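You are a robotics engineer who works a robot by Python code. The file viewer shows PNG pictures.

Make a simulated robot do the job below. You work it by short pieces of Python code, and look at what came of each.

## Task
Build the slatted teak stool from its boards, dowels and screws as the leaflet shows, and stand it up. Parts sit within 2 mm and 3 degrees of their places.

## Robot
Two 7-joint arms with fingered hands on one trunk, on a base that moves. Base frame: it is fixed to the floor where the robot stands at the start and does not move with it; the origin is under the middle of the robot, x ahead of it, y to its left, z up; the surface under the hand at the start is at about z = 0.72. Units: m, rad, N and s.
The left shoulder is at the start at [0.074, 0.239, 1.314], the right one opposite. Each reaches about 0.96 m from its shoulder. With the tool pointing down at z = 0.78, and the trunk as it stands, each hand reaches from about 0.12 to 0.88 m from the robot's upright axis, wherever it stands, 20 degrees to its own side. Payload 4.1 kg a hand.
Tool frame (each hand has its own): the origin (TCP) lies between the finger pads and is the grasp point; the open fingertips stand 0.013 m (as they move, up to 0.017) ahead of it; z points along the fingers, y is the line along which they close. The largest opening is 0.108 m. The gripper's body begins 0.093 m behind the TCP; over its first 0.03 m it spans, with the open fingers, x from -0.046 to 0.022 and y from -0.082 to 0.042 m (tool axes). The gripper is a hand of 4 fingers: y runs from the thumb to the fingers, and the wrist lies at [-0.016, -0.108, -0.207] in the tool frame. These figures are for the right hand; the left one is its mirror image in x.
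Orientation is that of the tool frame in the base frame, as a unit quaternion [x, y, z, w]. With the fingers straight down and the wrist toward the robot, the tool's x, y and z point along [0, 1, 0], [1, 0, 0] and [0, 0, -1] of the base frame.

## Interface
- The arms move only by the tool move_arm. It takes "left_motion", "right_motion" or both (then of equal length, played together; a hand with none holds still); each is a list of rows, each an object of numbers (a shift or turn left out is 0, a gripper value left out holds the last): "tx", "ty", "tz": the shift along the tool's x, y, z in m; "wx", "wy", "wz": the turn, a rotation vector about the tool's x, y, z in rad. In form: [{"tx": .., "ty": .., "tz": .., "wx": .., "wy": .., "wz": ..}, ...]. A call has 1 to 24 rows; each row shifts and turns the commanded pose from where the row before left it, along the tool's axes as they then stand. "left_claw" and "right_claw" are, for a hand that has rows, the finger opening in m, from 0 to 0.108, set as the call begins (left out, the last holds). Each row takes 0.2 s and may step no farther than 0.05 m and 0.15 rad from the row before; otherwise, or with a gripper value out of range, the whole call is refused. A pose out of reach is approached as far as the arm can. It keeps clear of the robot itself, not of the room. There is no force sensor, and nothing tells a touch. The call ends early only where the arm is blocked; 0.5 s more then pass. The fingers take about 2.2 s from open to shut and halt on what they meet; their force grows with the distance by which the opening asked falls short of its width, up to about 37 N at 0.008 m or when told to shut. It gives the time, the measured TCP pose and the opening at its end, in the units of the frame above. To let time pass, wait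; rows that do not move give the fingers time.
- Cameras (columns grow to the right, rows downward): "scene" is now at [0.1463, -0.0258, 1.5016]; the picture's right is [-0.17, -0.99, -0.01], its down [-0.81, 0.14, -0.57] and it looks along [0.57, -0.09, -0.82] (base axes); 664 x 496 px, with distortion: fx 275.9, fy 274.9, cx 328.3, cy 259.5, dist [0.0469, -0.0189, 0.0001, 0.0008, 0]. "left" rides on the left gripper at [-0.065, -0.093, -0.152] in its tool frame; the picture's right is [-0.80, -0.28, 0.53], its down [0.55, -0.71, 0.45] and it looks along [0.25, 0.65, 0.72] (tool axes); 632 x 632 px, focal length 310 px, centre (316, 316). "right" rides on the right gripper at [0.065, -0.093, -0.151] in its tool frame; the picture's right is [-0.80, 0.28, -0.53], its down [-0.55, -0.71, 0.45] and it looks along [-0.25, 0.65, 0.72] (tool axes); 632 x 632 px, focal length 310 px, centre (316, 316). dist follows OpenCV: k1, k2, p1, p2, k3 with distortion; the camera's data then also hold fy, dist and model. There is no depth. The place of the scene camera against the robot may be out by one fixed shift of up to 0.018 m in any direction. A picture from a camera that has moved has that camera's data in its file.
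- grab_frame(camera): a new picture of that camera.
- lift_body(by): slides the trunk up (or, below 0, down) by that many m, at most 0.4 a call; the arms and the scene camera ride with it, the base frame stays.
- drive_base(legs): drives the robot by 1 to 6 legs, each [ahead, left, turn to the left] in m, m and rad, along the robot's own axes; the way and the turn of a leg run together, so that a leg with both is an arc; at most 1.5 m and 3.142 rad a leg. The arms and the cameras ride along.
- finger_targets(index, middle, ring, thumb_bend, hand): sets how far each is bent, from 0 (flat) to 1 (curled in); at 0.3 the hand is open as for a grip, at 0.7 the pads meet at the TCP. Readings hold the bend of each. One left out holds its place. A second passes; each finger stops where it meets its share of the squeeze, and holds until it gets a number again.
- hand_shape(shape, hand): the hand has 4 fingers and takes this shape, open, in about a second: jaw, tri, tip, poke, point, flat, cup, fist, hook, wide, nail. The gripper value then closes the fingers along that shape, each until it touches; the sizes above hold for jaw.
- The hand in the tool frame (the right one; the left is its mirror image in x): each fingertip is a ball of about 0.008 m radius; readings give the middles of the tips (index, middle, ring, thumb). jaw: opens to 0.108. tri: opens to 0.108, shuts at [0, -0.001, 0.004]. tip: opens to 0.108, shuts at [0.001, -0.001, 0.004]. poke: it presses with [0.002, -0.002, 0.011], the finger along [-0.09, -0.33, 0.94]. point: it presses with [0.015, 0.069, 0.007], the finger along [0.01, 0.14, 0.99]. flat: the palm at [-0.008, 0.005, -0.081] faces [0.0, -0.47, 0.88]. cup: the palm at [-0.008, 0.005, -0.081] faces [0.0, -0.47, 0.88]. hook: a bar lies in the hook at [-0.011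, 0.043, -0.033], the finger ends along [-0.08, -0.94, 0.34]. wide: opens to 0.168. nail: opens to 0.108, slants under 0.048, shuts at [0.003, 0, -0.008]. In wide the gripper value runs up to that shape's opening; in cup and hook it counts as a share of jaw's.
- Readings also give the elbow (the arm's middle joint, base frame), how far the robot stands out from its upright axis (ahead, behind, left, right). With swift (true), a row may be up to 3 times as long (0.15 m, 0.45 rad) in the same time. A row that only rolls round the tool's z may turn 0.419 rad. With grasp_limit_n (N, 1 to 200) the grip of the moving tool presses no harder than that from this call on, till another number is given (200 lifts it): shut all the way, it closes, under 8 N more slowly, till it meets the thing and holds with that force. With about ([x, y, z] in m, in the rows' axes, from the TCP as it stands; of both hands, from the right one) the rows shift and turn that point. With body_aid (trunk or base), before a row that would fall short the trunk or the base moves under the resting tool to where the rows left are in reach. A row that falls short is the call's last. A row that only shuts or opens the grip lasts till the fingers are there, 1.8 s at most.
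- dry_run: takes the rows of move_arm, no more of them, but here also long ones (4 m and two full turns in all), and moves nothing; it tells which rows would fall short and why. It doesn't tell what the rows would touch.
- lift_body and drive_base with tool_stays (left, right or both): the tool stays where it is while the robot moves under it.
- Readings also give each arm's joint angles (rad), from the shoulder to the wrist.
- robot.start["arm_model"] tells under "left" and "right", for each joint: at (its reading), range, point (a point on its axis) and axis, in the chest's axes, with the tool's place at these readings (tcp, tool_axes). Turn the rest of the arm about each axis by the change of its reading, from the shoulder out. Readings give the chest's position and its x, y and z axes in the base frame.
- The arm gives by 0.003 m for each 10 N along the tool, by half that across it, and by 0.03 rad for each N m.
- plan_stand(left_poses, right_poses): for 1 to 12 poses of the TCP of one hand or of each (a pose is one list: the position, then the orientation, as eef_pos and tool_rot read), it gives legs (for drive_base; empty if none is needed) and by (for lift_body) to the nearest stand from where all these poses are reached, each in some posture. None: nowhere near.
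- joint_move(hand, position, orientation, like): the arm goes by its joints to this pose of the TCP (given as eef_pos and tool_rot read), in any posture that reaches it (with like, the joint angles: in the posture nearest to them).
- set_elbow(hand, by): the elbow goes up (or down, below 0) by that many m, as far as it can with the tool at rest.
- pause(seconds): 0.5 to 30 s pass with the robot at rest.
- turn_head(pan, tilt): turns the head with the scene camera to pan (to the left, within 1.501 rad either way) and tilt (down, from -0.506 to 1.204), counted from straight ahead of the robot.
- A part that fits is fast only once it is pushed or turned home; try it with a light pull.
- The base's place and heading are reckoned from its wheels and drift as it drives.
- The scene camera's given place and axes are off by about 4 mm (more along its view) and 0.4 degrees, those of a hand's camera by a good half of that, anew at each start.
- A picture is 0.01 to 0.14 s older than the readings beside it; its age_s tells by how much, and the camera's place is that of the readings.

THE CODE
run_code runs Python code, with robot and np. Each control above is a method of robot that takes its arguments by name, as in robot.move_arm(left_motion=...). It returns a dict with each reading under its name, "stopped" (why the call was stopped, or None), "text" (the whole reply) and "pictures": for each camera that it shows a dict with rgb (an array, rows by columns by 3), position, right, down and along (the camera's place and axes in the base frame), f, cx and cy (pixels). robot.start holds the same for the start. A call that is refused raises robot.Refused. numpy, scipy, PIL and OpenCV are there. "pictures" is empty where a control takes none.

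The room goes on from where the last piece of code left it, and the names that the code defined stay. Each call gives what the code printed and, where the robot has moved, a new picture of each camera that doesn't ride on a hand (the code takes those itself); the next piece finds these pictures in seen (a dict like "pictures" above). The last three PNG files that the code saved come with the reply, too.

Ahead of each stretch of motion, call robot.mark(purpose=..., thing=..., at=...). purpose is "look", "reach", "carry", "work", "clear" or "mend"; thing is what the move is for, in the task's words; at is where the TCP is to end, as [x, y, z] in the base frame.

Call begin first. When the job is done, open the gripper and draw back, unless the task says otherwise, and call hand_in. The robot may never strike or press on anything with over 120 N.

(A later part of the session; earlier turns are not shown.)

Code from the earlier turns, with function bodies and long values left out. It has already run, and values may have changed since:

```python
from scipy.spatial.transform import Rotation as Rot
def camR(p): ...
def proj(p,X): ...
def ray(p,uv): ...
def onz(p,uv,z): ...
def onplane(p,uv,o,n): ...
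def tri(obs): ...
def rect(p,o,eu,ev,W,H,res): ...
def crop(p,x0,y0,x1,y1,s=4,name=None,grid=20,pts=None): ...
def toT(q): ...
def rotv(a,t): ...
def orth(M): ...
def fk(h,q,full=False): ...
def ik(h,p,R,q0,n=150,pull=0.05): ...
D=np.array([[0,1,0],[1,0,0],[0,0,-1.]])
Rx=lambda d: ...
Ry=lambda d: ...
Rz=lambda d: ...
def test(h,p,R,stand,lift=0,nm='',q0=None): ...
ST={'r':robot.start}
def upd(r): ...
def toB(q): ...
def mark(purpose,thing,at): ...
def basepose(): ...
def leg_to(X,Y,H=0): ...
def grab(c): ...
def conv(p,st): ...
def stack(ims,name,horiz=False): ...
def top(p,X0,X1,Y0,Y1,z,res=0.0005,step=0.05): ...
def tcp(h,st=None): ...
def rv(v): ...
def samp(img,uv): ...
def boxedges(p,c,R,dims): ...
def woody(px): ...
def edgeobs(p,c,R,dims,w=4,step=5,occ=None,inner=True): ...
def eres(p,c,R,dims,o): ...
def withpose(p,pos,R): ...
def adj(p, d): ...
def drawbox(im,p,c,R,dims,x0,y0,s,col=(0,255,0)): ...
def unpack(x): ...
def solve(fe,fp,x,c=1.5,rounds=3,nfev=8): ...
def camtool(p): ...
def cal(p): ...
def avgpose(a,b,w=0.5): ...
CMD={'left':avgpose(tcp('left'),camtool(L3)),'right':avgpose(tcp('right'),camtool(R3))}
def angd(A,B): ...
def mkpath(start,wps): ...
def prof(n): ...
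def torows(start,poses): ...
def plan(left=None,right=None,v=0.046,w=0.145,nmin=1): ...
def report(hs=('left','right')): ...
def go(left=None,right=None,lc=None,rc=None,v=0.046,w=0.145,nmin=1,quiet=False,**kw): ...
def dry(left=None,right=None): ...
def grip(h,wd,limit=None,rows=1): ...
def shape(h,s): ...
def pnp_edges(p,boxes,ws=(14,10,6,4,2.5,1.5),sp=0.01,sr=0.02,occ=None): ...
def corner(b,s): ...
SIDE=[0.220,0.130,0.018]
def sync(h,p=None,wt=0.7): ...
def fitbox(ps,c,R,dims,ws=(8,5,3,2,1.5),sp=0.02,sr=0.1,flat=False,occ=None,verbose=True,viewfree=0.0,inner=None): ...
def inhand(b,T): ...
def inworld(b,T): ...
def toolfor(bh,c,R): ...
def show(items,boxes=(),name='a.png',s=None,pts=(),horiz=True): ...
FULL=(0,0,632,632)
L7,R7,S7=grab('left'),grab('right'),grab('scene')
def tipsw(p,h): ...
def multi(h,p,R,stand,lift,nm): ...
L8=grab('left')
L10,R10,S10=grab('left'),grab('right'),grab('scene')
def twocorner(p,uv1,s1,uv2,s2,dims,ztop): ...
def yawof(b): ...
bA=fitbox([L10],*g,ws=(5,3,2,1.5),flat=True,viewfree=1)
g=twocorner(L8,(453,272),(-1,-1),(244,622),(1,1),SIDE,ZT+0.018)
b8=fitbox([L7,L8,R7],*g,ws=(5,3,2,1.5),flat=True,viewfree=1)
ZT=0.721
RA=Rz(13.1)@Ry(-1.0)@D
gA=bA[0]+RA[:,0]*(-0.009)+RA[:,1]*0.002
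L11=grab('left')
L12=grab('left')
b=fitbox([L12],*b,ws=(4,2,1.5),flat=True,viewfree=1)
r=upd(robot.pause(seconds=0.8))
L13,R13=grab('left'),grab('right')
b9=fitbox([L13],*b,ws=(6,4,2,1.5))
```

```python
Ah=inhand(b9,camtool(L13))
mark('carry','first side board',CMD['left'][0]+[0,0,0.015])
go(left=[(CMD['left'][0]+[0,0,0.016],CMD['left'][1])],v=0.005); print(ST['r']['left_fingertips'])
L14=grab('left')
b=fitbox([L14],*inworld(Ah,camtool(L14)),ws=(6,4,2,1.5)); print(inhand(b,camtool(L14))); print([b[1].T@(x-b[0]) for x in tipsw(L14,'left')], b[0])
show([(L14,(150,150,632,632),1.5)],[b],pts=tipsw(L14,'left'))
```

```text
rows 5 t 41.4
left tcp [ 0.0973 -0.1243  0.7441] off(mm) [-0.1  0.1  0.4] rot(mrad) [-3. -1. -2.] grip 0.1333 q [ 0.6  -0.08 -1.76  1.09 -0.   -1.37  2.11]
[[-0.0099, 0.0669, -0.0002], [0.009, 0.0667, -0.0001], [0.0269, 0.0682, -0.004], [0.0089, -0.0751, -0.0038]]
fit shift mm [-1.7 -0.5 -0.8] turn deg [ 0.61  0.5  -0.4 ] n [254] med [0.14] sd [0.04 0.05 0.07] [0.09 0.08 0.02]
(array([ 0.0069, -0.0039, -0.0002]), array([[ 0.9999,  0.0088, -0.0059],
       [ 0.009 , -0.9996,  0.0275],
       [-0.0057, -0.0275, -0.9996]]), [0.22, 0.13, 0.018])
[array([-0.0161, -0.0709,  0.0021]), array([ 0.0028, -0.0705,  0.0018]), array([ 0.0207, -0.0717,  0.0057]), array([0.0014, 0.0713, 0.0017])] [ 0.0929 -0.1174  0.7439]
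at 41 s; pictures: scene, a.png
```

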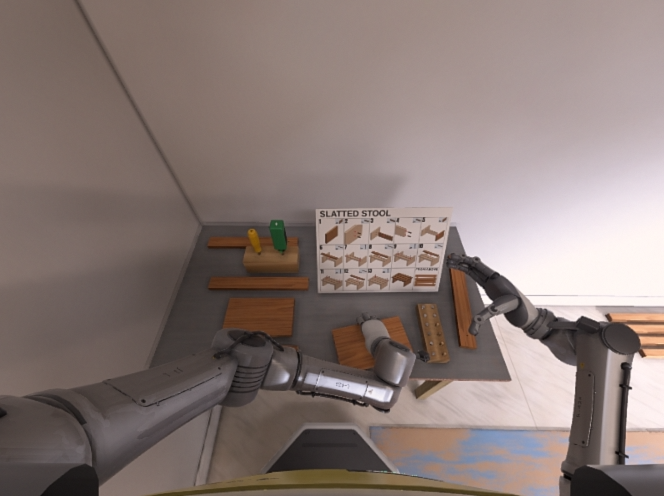

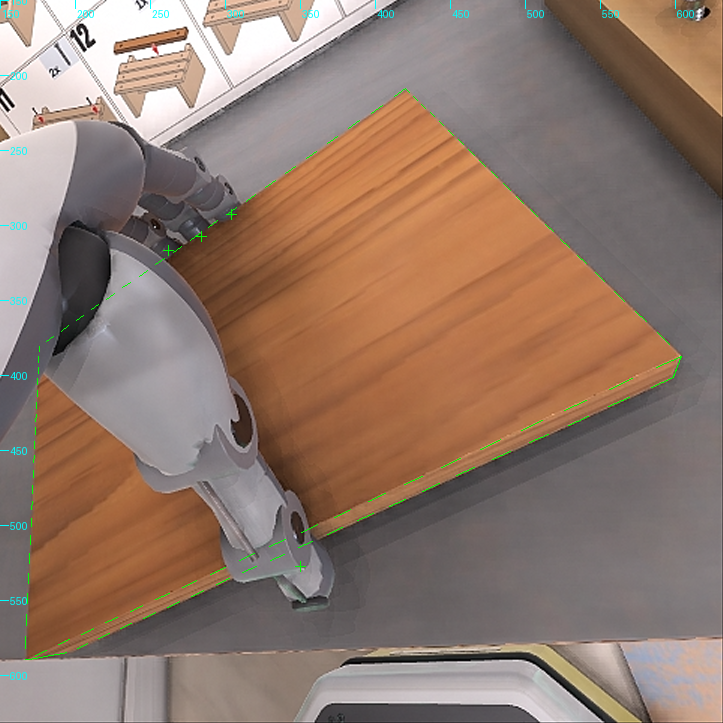

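```python
Ah=inhand(b,camtool(L14))
def resid(h,p):   # measured minus commanded
    m=avgpose(tcp(h),camtool(p)); return m
sync('left',L14)
lw=[]
for th in (15,30,45,60,75,90):
    t=np.radians(th); f=th/90
    Rb=Rz(13*max(0,1-1.5*f))@Rx(-th)@Rz(90)
    c=np.array([0.093+0.027*min(1,1.5*f),-0.117-0.033*f,ZT+0.014-0.010*f+0.11*np.sin(t)+0.009*np.cos(t)])
    lw.append(toolfor(Ah,c,Rb))
rw=[((0.10,-0.27,1.04),Rx(90)@D),((0.115,-0.25,0.99),Rx(90)@D),((0.121,-0.21,0.915),Rx(90)@D)]
dry(lw,rw)
mark('carry','first side board',lw[-1][0])
go(lw,rw,w=0.11,rc=0.153)
print(ST['r']['left_fingertips'],ST['r']['right_fingertips'])
L15,R15=grab('left'),grab('right')
b=fitbox([L15],*inworld(Ah,camtool(L15)),ws=(6,4,2,1.5)); print([b[1].T@(x-b[0]) for x in tipsw(L15,'left')], b[0])
b2=fitbox([R15],*b,ws=(8,6,4,2,1.5)); print([b2[1].T@(x-b2[0]) for x in tipsw(R15,'right')], b2[0])
stack([(lambda im:(drawbox(im,cal(p),*bb,0,0,1.2),im)[1])(crop(p,*FULL,1.2,grid=50)) for p,bb in((L15,b),(R15,b2))],'a.png',True)
```

```text
13 every row is in reach
left fingertips at the last pose, as now bent (base frame): [[0.711, -0.076, 0.851], [0.711, -0.075, 0.832], [0.715, -0.074, 0.814], [0.636, 0.045, 0.833]]
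right fingertips at the last pose, as now bent (base frame): [[0.657, -0.128, 0.925], [0.657, -0.128, 0.906], [0.655, -0.13, 0.888], [0.569, 0.016, 0.906]]
rows 16 t 47.2
left tcp [ 0.1234 -0.1505  0.8417] off(mm) [-0.6 -0.5 -0.1] rot(mrad) [38.  0.  3.] grip 0.1327 q [ 0.33  0.18 -1.37  1.16  1.1   0.59  0.95]
right tcp [ 0.1201 -0.2086  0.9151] off(mm) [-0.9  1.4  0.1] rot(mrad) [-3.  1.  1.] grip 0.1531 q [-0.14  0.23  0.24  1.5   1.88 -1.22 -0.16]
[[-0.0089, 0.0665, 0.0005], [0.0097, 0.0659, 0.0009], [0.0276, 0.0668, -0.0022], [0.0089, -0.0751, -0.0038]] [[0.0082, 0.0835, -0.0116], [-0.0097, 0.0846, -0.0118], [-0.0284, 0.086, -0.0154], [-0.0106, -0.0843, -0.0125]]
fit shift mm [-0.4 -0.6  0.8] turn deg [-0.04 -0.   -0.34] n [285] med [0.12] sd [0.03 0.08 0.06] [0.08 0.02 0.08]
[array([-0.0143, -0.0709,  0.0023]), array([ 0.0043, -0.0701,  0.0018]), array([ 0.0222, -0.0708,  0.0049]), array([0.0022, 0.0709, 0.0018])] [ 0.1183 -0.1496  0.8355]
fit shift mm [ 1.2 -2.5 -1.2] turn deg [0.73 0.13 1.25] n [220] med [0.24] sd [0.05 0.16 0.08] [0.07 0.03 0.11]
[array([-0.0925, -0.0827, -0.0649]), array([-0.0747, -0.0839, -0.066 ]), array([-0.0562, -0.0852, -0.0706]), array([-0.0733,  0.085 , -0.0641])] [ 0.1194 -0.1521  0.8343]
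at 47 s; pictures: scene, a.png
```

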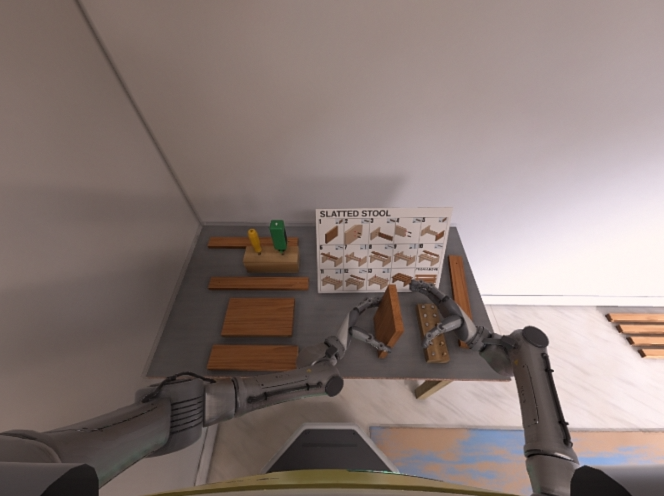

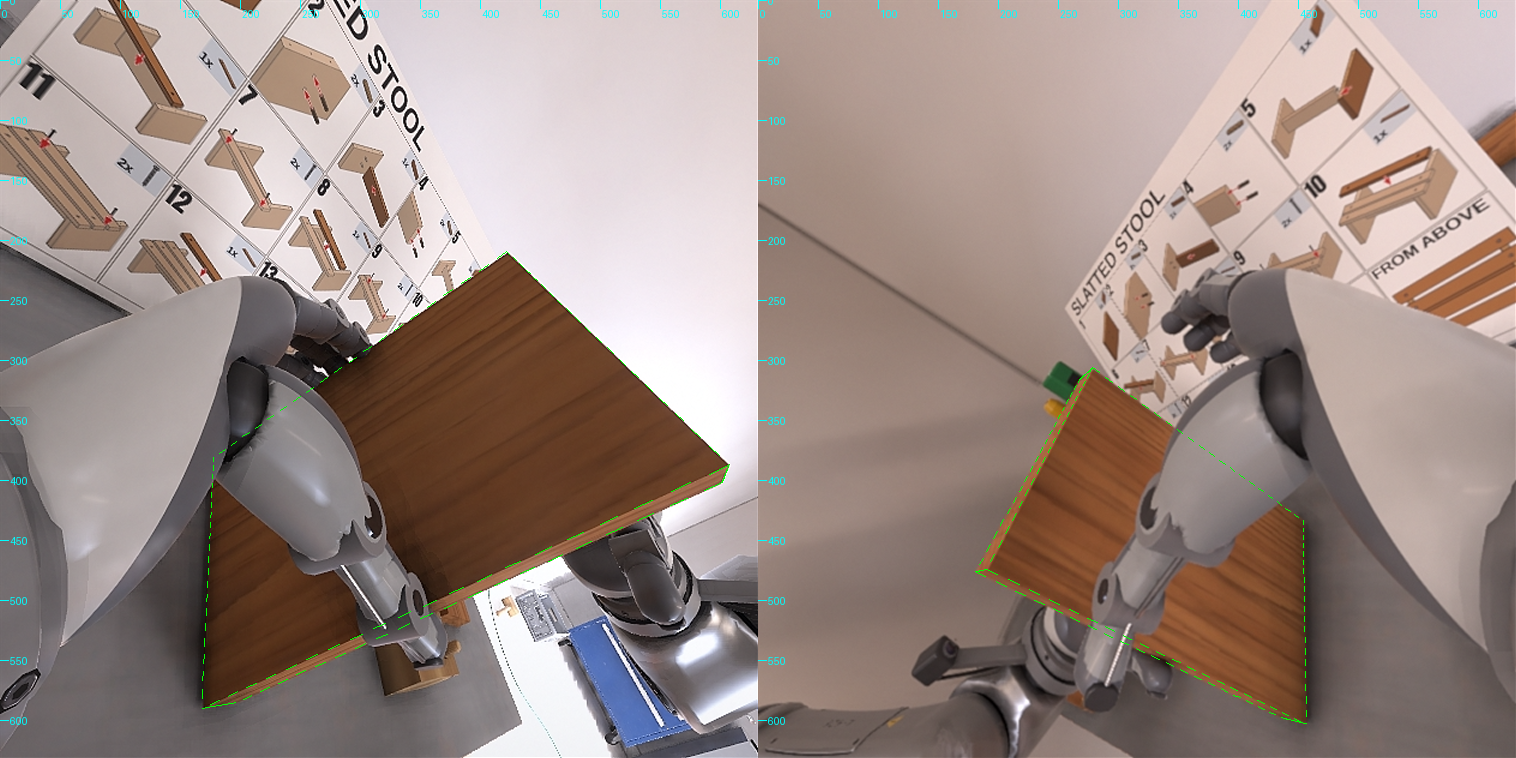

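```python
def now():
    upd(robot.move_arm(left_motion=[{'tx':0.0}]))
L15,R15=grab('left'),grab('right')
for p in (L15,R15):
    a,bb=camtool(p);print(p['cam'],(a-CMD[p['cam']][0])*1e3,Rot.from_matrix(bb@CMD[p['cam']][1].T).as_rotvec()*1e3)
b2=fitbox([R15],*b2,ws=(6,4,2,1.5)); b=fitbox([L15],*b,ws=(6,4,2,1.5))
# right tool in the board frame: z = +board z, y = -board y
Rt=b2[1]@np.array([[-1,0,0],[0,-1,0],[0,0,1.]])@rotv([1,0,0],-0.014)
pt=b2[0]+b2[1]@np.array([-0.061,0,0])-Rt@np.array([-0.009,-0.002,-0.0017])
print(pt,Rt)
m=camtool(R15); CMD['right']=m
mark('reach','first side board',pt)
go(right=[(pt,Rt)],v=0.02)
R16=grab('right'); b3=fitbox([R16],*b2,ws=(6,4,2,1.5)); print([b3[1].T@(x-b3[0]) for x in tipsw(R16,'right')], inhand(b3,camtool(R16)))
show([(R16,(0,150,550,632),1.3)],[b3])
```

```text
left [-1.3303  0.7091 -0.3048] [38.9775 -0.8458  1.085 ]
right [-1.0745  1.2921 -0.0281] [-0.0424 -0.8472  1.2972]
fit shift mm [-0. -0.  0.] turn deg [ 0.01 -0.01  0.  ] n [220] med [0.25] sd [0.05 0.16 0.08] [0.07 0.03 0.11]
fit shift mm [ 0. -0. -0.] turn deg [0.01 0.   0.01] n [285] med [0.12] sd [0.03 0.08 0.06] [0.08 0.02 0.08]
[ 0.1215 -0.154   0.9043] [[ 0.002   1.     -0.0029]
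 [-0.0513  0.003   0.9987]
 [ 0.9987 -0.0018  0.0513]]
rows 3 t 48.3
right tcp [ 0.1234 -0.1533  0.9029] off(mm) [ 1.8  0.7 -1.4] rot(mrad) [ 1.  2. -0.] grip 0.1531 q [-0.13  0.22  0.1   1.47  1.96 -1.11 -0.22]
fit shift mm [ 0.1 -0.3 -2.1] turn deg [ 0.42  0.12 -0.21] n [246] med [0.23] sd [0.04 0.12 0.05] [0.06 0.02 0.09]
[array([-0.079 , -0.0867, -0.0102]), array([-0.0611, -0.0878, -0.0106]), array([-0.0425, -0.0892, -0.0143]), array([-0.0599,  0.0811, -0.0095])] (array([-0.0706, -0.0035, -0.0017]), array([[-1.    ,  0.0022,  0.0074],
       [-0.0023, -0.9999, -0.0107],
       [ 0.0074, -0.0108,  0.9999]]), [0.22, 0.13, 0.018])
at 48 s; pictures: scene, a.png
```

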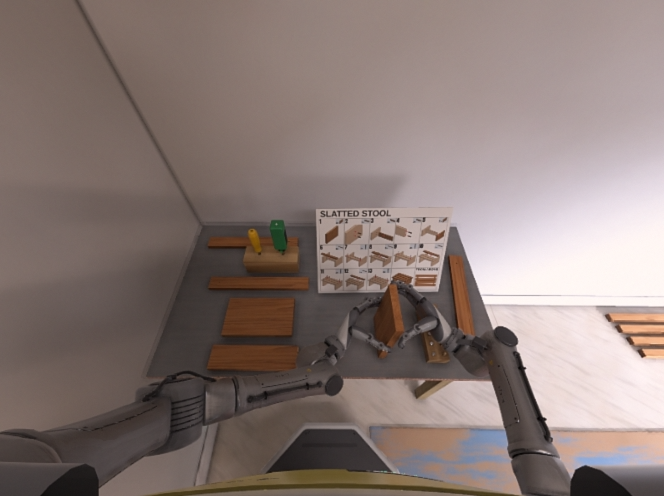

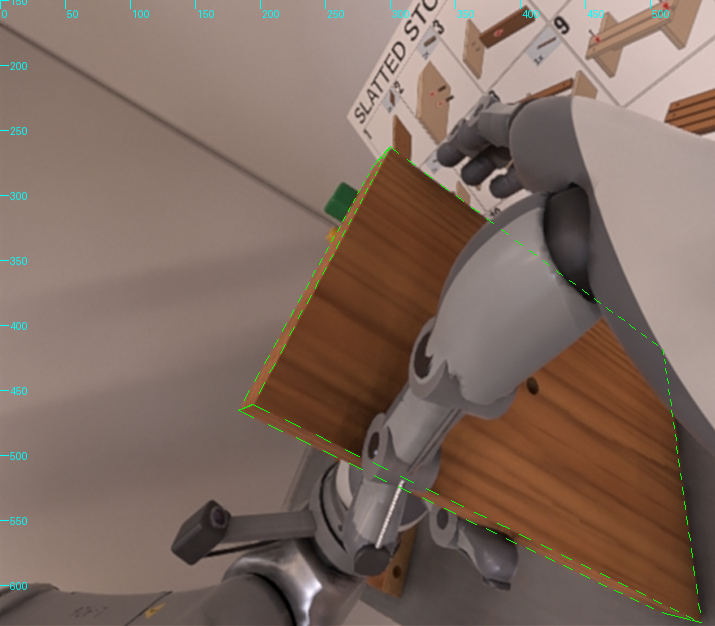

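```python
mark('reach','first side board',CMD['right'][0])
r=grip('right',0.112,rows=1)
r=upd(robot.pause(seconds=0.6)); print(r['t'],r['right_grip_width'],r['right_bend'],r['right_fingertips'],r['left_fingertips']); report()
R17=grab('right'); b3=fitbox([R17],*b3,ws=(6,4,2,1.5)); print([b3[1].T@(x-b3[0]) for x in tipsw(R17,'right')], inhand(b3,camtool(R17)))
```

```text
right grip 0.1326 bend [0.31, 0.29, 0.29, 0.0] tips [[0.0084, 0.0647, 0.0015], [-0.0091, 0.0643, 0.0007], [-0.0266, 0.0655, -0.0019], [-0.0083, -0.0764, -0.004]]
50.6 0.1326 [0.31, 0.29, 0.29, 0.0] [[0.0084, 0.0647, 0.0015], [-0.0091, 0.0643, 0.0007], [-0.0266, 0.0655, -0.0019], [-0.0083, -0.0764, -0.004]] [[-0.0089, 0.0651, -0.0001], [0.009, 0.0637, 0.0015], [0.0266, 0.0656, -0.0019], [0.0093, -0.0767, -0.0047]]
left tcp [ 0.1225 -0.1487  0.8397] off(mm) [-1.4  1.4 -2.1] rot(mrad) [37. -4. -5.] grip 0.131 q [ 0.33  0.18 -1.38  1.15  1.09  0.6   0.96]
right tcp [ 0.1237 -0.1547  0.9044] off(mm) [ 2.2 -0.7  0.1] rot(mrad) [-0.  2.  5.] grip 0.1326 q [-0.13  0.22  0.1   1.47  1.96 -1.11 -0.22]
fit shift mm [-2.5  0.3  3. ] turn deg [-2.34 -0.56 -1.34] n [233] med [0.12] sd [0.05 0.34 0.08] [0.15 0.02 0.11]
[array([-0.0779, -0.0715,  0.0011]), array([-0.0604, -0.0709,  0.0009]), array([-0.0428, -0.072 , -0.0011]), array([-0.0621,  0.0697, -0.0063])] (array([-0.07  , -0.0062, -0.0011]), array([[-0.9994, -0.0084, -0.034 ],
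       [ 0.0079, -0.9998,  0.0174],
       [-0.0342,  0.0171,  0.9993]]), [0.22, 0.13, 0.018])
at 51 s; pictures: scene
```

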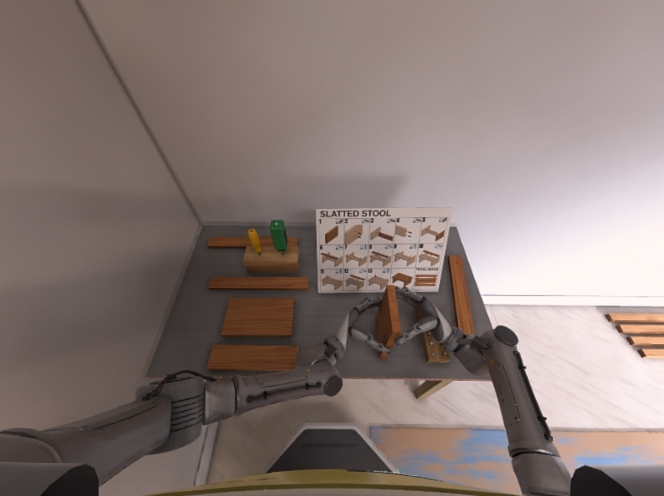

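```python
L17=grab('left'); bl=fitbox([L17],*b,ws=(6,4,2,1.5)); print([bl[1].T@(x-bl[0]) for x in tipsw(L17,'left')]); print([bl[1].T@(x-bl[0]) for x in tipsw(R17,'right')])
bj=fitbox([L17,R17],*b3,ws=(5,3,2,1.5),viewfree=2);print([bj[1].T@(x-bj[0]) for x in tipsw(R17,'right')])
tt=tipsw(R17,'right')+tipsw(L17,'left')
a=crop(R17,170,430,400,620,3.6,pts=[proj(cal(R17),x) for x in tt]);drawbox(a,cal(R17),*b3,170,430,3.6)
c=crop(L17,400,400,600,560,3.6,pts=[proj(cal(L17),x) for x in tt]);drawbox(c,cal(L17),*bl,400,400,3.6)
stack([a,c],'a.png',True)
```

```text
fit shift mm [ 0.   0.6 -1.1] turn deg [-2.51 -0.36 -1.27] n [277] med [0.11] sd [0.04 0.08 0.05] [0.08 0.02 0.07]
[array([-0.0138, -0.0711,  0.0031]), array([ 0.0041, -0.0696,  0.0021]), array([ 0.0216, -0.0711,  0.0063]), array([0.0026, 0.071 , 0.0013])]
[array([-0.0786, -0.0704, -0.0026]), array([-0.0611, -0.0698, -0.0024]), array([-0.0435, -0.0709, -0.0039]), array([-0.0628,  0.0706, -0.0119])]
fit shift mm [ 1.5  2.1 -0.9] turn deg [-0.87  0.05 -0.4 ] n [277, 250] med [0.17, 0.23] sd [0.74 0.74 0.73] [0.1  0.1  0.11]
[array([-0.0789, -0.0699, -0.0017]), array([-0.0613, -0.0694, -0.0016]), array([-0.0437, -0.0705, -0.0033]), array([-0.0629,  0.0711, -0.0098])]
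at 51 s; pictures: a.png
```

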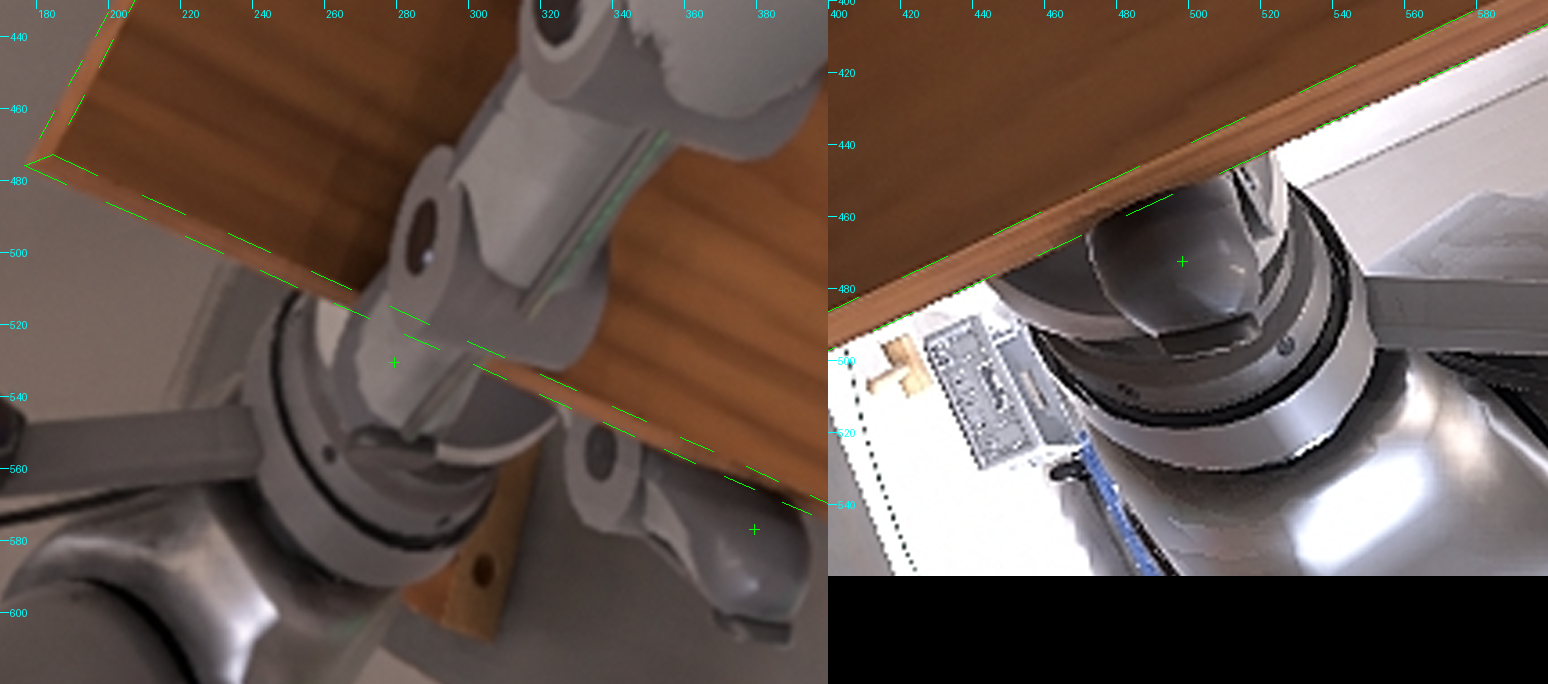

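```python
mark('mend','first side board',CMD['right'][0])
grip('right',0.147)
p,R=CMD['right']
go(right=[(p+R@np.array([0,0.0005,0.003]),R@rotv([1,0,0],-0.033))])
r=grip('right',0.112)
r=upd(robot.pause(seconds=0.6)); print(r['t'],r['right_grip_width'],r['right_bend'],r['right_fingertips'],r['left_fingertips']); report()
R17=grab('right'); b3=fitbox([R17],*b3,ws=(6,4,2,1.5)); print([b3[1].T@(x-b3[0]) for x in tipsw(R17,'right')], inhand(b3,camtool(R17)))
L17=grab('left'); bl=fitbox([L17],*bl,ws=(6,4,2,1.5)); print([bl[1].T@(x-bl[0]) for x in tipsw(L17,'left')]); print([bl[1].T@(x-bl[0]) for x in tipsw(R17,'right')])
tt=tipsw(R17,'right')+tipsw(L17,'left')
a=crop(R17,170,430,400,620,3.6,pts=[proj(cal(R17),x) for x in tt]);drawbox(a,cal(R17),*b3,170,430,3.6)
c=crop(L17,400,400,600,560,3.6,pts=[proj(cal(L17),x) for x in tt]);drawbox(c,cal(L17),*bl,400,400,3.6)
stack([a,c],'a.png',True)
```

```text
right grip 0.1514 bend [0.19, 0.2, 0.18, 0.0] tips [[0.0077, 0.0806, -0.0089], [-0.0093, 0.0824, -0.0101], [-0.0272, 0.0819, -0.0135], [-0.0097, -0.0848, -0.0128]]
rows 1 t 53.0
right tcp [ 0.1228 -0.1508  0.9057] off(mm) [0.8 0.2 1.3] rot(mrad) [ 1.  0. -1.] grip 0.1473 q [-0.15  0.2   0.1   1.49  1.95 -1.08 -0.22]
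right grip 0.1323 bend [0.28, 0.27, 0.27, 0.0] tips [[0.0093, 0.0683, -0.0021], [-0.0106, 0.0689, -0.0001], [-0.0275, 0.0672, -0.0033], [-0.0098, -0.0773, -0.0055]]
54.9 0.1311 [0.28, 0.27, 0.27, 0.0] [[0.0088, 0.0683, 0.0001], [-0.0106, 0.0689, -0.0001], [-0.0275, 0.0672, -0.0033], [-0.0092, -0.0753, -0.0053]] [[-0.0093, 0.0658, 0.0003], [0.0091, 0.0657, 0.0005], [0.0267, 0.0672, -0.0029], [0.0094, -0.0751, -0.0032]]
left tcp [ 0.1236 -0.1493  0.8417] off(mm) [-0.3  0.7 -0.1] rot(mrad) [37. -3. -0.] grip 0.1298 q [ 0.33  0.18 -1.37  1.16  1.1   0.59  0.96]
right tcp [ 0.1232 -0.1512  0.9054] off(mm) [ 1.1 -0.2  1. ] rot(mrad) [ 3.  1. -3.] grip 0.1311 q [-0.15  0.2   0.1   1.49  1.95 -1.08 -0.22]
fit shift mm [ 2.9  0.6 -1.5] turn deg [1.18 0.37 1.01] n [237] med [0.2] sd [0.05 0.12 0.05] [0.07 0.02 0.09]
[array([-0.0792, -0.0726,  0.    ]), array([-0.0598, -0.0732,  0.0001]), array([-0.0429, -0.0713, -0.0027]), array([-0.0614,  0.0711,  0.001 ])] (array([-0.0705, -0.0041, -0.0043]), array([[-0.9999, -0.0011, -0.0165],
       [ 0.0018, -0.9991, -0.0422],
       [-0.0165, -0.0423,  0.999 ]]), [0.22, 0.13, 0.018])
fit shift mm [ 2.1 -0.3  0.4] turn deg [1.56 0.17 0.86] n [273] med [0.16] sd [0.04 0.08 0.06] [0.08 0.02 0.08]
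[array([-0.0144, -0.0702,  0.0028]), array([ 0.004 , -0.0699,  0.0028]), array([ 0.0215, -0.0711,  0.0064]), array([0.0027, 0.0709, 0.0006])]
[array([-0.0779, -0.0725, -0.002 ]), array([-0.0585, -0.073 , -0.0016]), array([-0.0415, -0.0711, -0.0042]), array([-0.0607,  0.0713, -0.0036])]
at 55 s; pictures: scene, a.png
```

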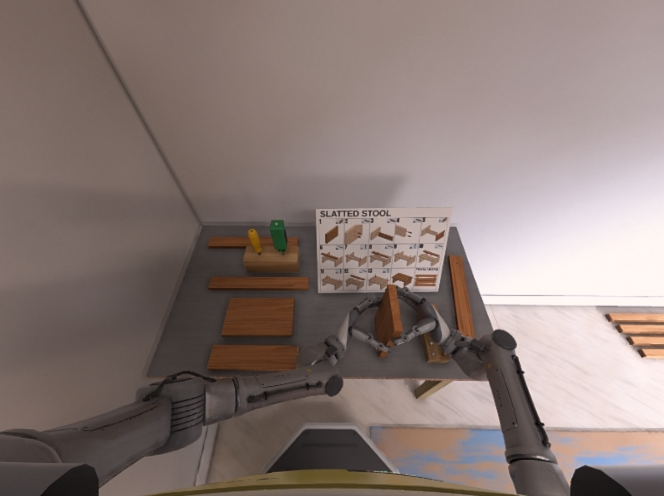

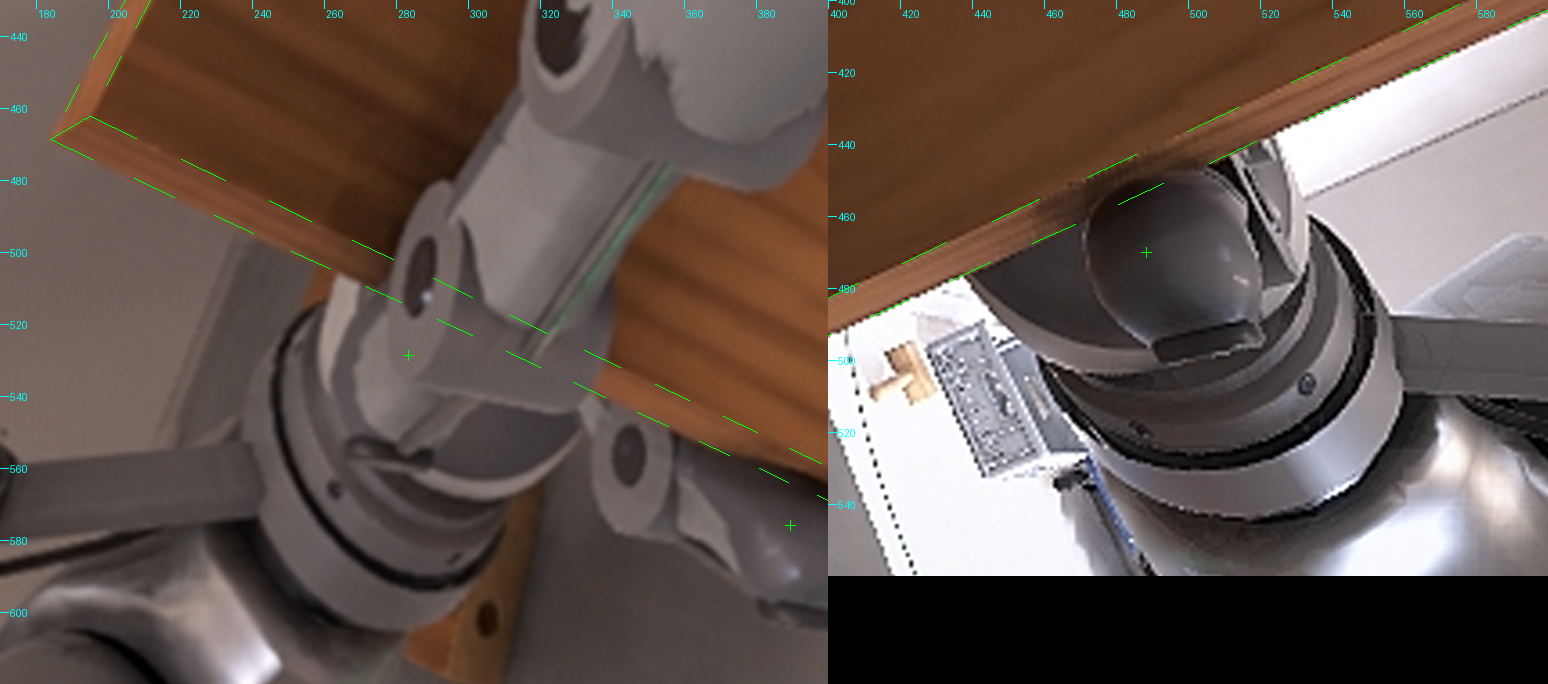

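```python
mark('clear','first side board',(0.10,0.13,0.86))
grip('left',0.155)
p,R=CMD['left']
go(left=[(p+[0,0.05,0.003],R),((0.10,0.13,0.87),Rx(-55)@D)])
R18=grab('right'); b3=fitbox([R18],*b3,ws=(8,6,4,2,1.5)); print([b3[1].T@(x-b3[0]) for x in tipsw(R18,'right')], b3[0],b3[1]); report(['right'])
Ahr=inhand(b3,camtool(R18))
def lay(th,yaw,c_xy=None,gap=0.001):
    Rb=Rz(yaw)@Rx(-th)@Rz(90); piv=np.array([0.11,0,0.009])
    c=np.array([0.125,-0.160,ZT+gap])-Rx(-th)@Rz(90)@piv
    if c_xy is not None: c[:2]=c_xy
    return toolfor(Ahr,c,Rb)
rw=[lay(105,0,gap=0.002),lay(120,0),lay(135,0),lay(150,0),lay(165,3),lay(177,14,gap=0.0005),lay(180,35,(0.13,-0.052),0.0005),lay(180,65,(0.133,-0.052),0.0005),lay(180,90,(0.135,-0.052),0.0003)]
dry(None,rw)
```

```text
left grip 0.1557 bend [0.17, 0.18, 0.15, 0.0] tips [[-0.0077, 0.085, -0.0128], [0.0099, 0.0851, -0.0125], [0.0269, 0.0851, -0.0172], [0.0101, -0.085, -0.0123]]
rows 8 t 59.3
left tcp [0.0991 0.1301 0.8776] off(mm) [-0.9  0.1  7.6] rot(mrad) [38.  2.  0.] grip 0.1563 q [-0.2   0.54 -0.56  1.94  0.76 -0.45  0.66]
fit shift mm [-1.   0.7 -1.1] turn deg [-1.09 -0.74  0.17] n [244] med [0.16] sd [0.04 0.12 0.05] [0.06 0.02 0.09]
[array([-0.0793, -0.0708, -0.    ]), array([-0.0616, -0.0705,  0.0001]), array([-0.0427, -0.0702, -0.0013]), array([-0.063 ,  0.0696,  0.0002])] [ 0.1189 -0.1508  0.8325] [[ 0.0128 -0.9999 -0.0109]
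 [ 0.0194 -0.0106  0.9998]
 [-0.9997 -0.013   0.0192]]
right tcp [ 0.1229 -0.1503  0.9059] off(mm) [0.9 0.7 1.5] rot(mrad) [-0.  2. -3.] grip 0.1301 q [-0.15  0.2   0.1   1.49  1.95 -1.08 -0.22]
22 every row is in reach
right fingertips at the last pose, as now bent (base frame): [[0.784, 0.126, 0.731], [0.793, 0.109, 0.731], [0.802, 0.095, 0.732], [0.672, 0.037, 0.73]]
at 59 s; pictures: scene
```

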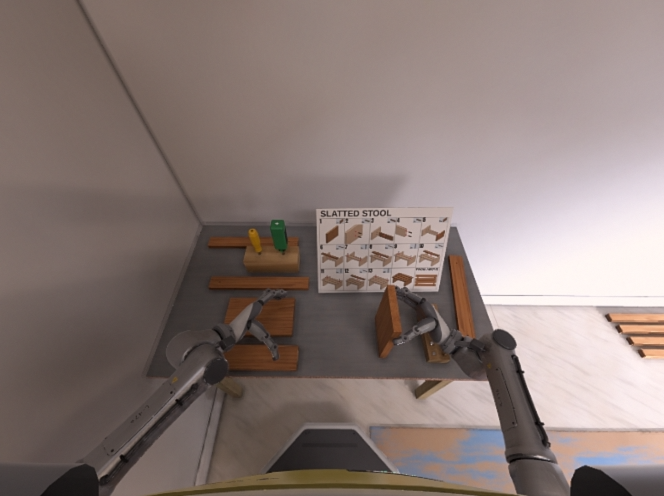

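```python
STD=('t:','left_','right_','trunk travel','robot x','stands out','chest ','head pan')
def upd(r):
    if 'left_eef_pos' in r: ST['r']=r
    ex_=[l for l in r['text'].split('\n') if l.strip() and not l.startswith(STD)]
    if ex_: print('NOTE:',' | '.join(ex_)[:500])
    elif r.get('stopped'): print('STOPPED:',r['stopped'])
    return r
L18=grab('left'); sync('left',L18,1.0); sync('right',R18,0.8)
mark('carry','first side board',rw[-1][0])
go(right=rw,w=0.14)
print(ST['r']['right_fingertips'])
R19,L19=grab('right'),grab('left')
b=fitbox([R19],*inworld(Ahr,camtool(R19)),ws=(12,8,4,2,1.5)); print(b[0],b[1])
show([(R19,FULL),(L19,FULL)],[b])
```

```text
NOTE: right joints allow a turn about the tool's z of: [1.745, -4.712]
rows 23 t 64.4
right tcp [ 0.0651 -0.0475  0.7309] off(mm) [ 1.4 -1.5  2.5] rot(mrad) [-13.  -9. -11.] grip 0.1302 q [ 0.74  0.6  -1.85  1.55  0.71 -0.16  0.02]
[[0.01, 0.0647, 0.0012], [-0.0093, 0.0656, 0.0007], [-0.0276, 0.0647, -0.0012], [-0.0092, -0.0753, -0.0053]]
fit shift mm [-0.2 -0.  -1.4] turn deg [ 0.5   0.53 -0.17] n [244] med [0.13] sd [0.05 0.04 0.1 ] [0.09 0.06 0.02]
[ 0.1355 -0.0533  0.7317] [[ 0.9999 -0.0125 -0.0021]
 [-0.0126 -0.9999 -0.0033]
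 [-0.0021  0.0033 -1.    ]]
at 64 s; pictures: scene, a.png
```

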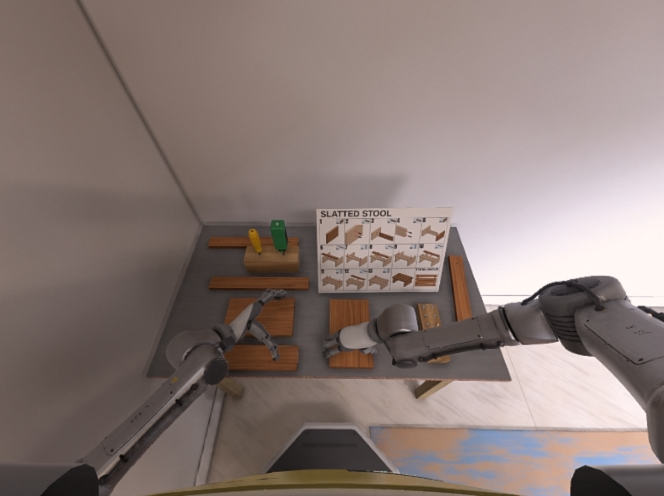

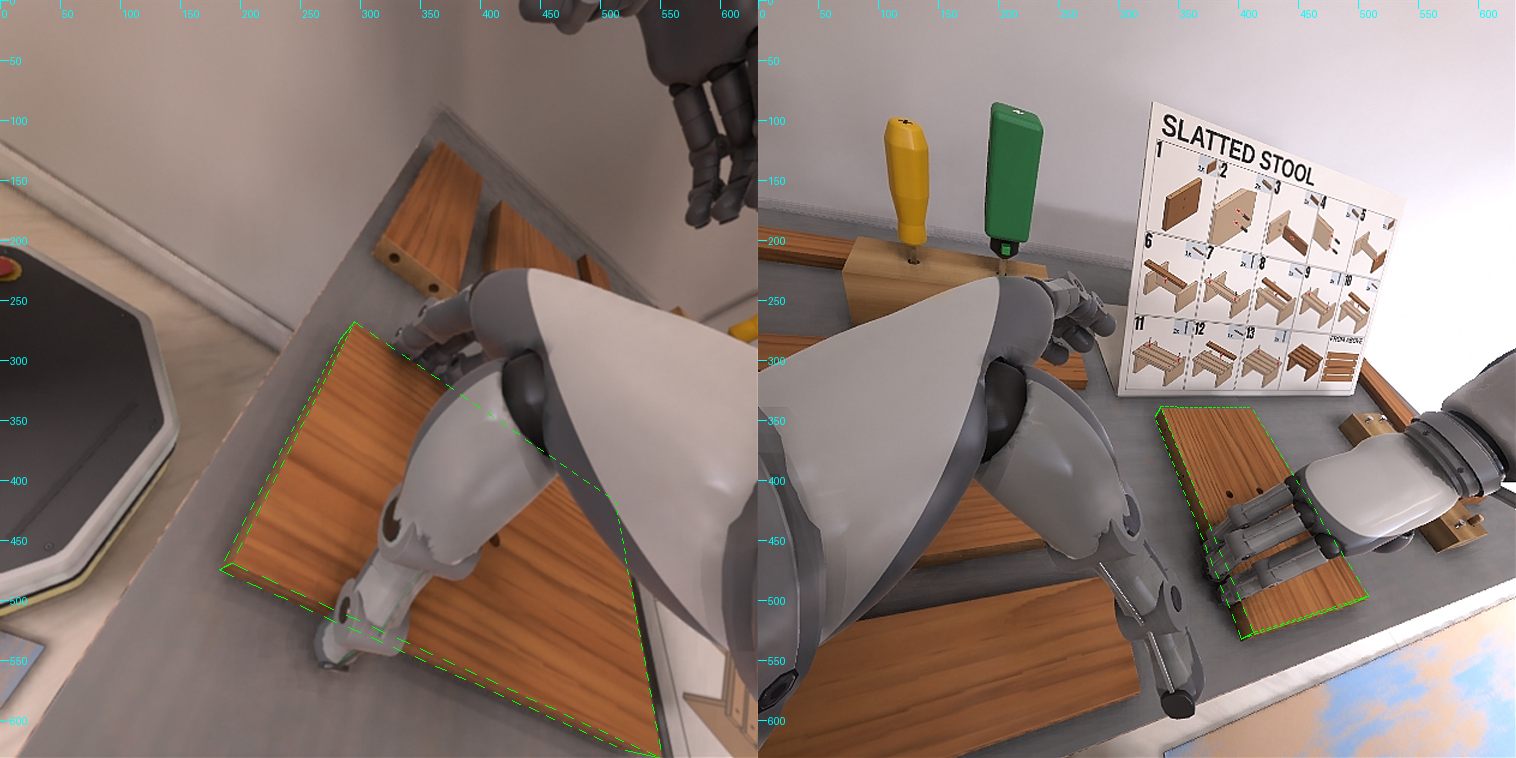

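```python
STD=STD+('right joints allow','left joints allow')
bA=b
mark('clear','first side board',CMD['right'][0]+[0,0,0.04])
p,R=CMD['right']
grip('right',0.15)
mark('reach','dowel',(0.062,-0.332,0.81))
go(right=[(p+[0,-0.003,0.035],R),((0.065,-0.12,0.80),Rz(80)@D),((0.062,-0.332,0.81),Rz(45)@D)])
shape('right','tip')
R20,L20,S20=grab('right'),grab('left'),grab('scene')
bA=fitbox([L20,S20],*bA,ws=(4,2,1.5),viewfree=1,flat=True); print(bA[0],bA[1])
show([(R20,FULL),(L20,(300,280,632,600),2.3)],[bA])
```

```text
right grip 0.1505 bend [0.19, 0.2, 0.17, 0.0] tips [[0.0092, 0.0822, -0.0098], [-0.0084, 0.0812, -0.0109], [-0.0273, 0.0829, -0.0148], [-0.0101, -0.0828, -0.0123]]
rows 10 t 69.8
right tcp [ 0.0615 -0.3339  0.8109] off(mm) [-0.5 -1.9  0.9] rot(mrad) [4. 0. 1.] grip 0.1499 q [ 0.1   1.16 -1.12  1.83  0.36 -0.22  0.42]
right tip 0.1035 [[0.001, 0.0598, 0.0045], [-0.0103, -0.0026, -0.0475], [-0.0279, -0.0068, -0.0565], [-0.0085, -0.0617, 0.0012]]
fit shift mm [ 1.4  1.3 -0.1] turn deg [-0.03  0.18 -0.38] n [148, 39] med [0.34, 0.24] sd [0.61 0.6  0.5 ] [0.11 0.12 0.12]
[ 0.1369 -0.052   0.7316] [[ 0.9998 -0.0192 -0.0052]
 [-0.0193 -0.9998 -0.0039]
 [-0.0052  0.004  -1.    ]]
at 71 s; pictures: scene, a.png
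```

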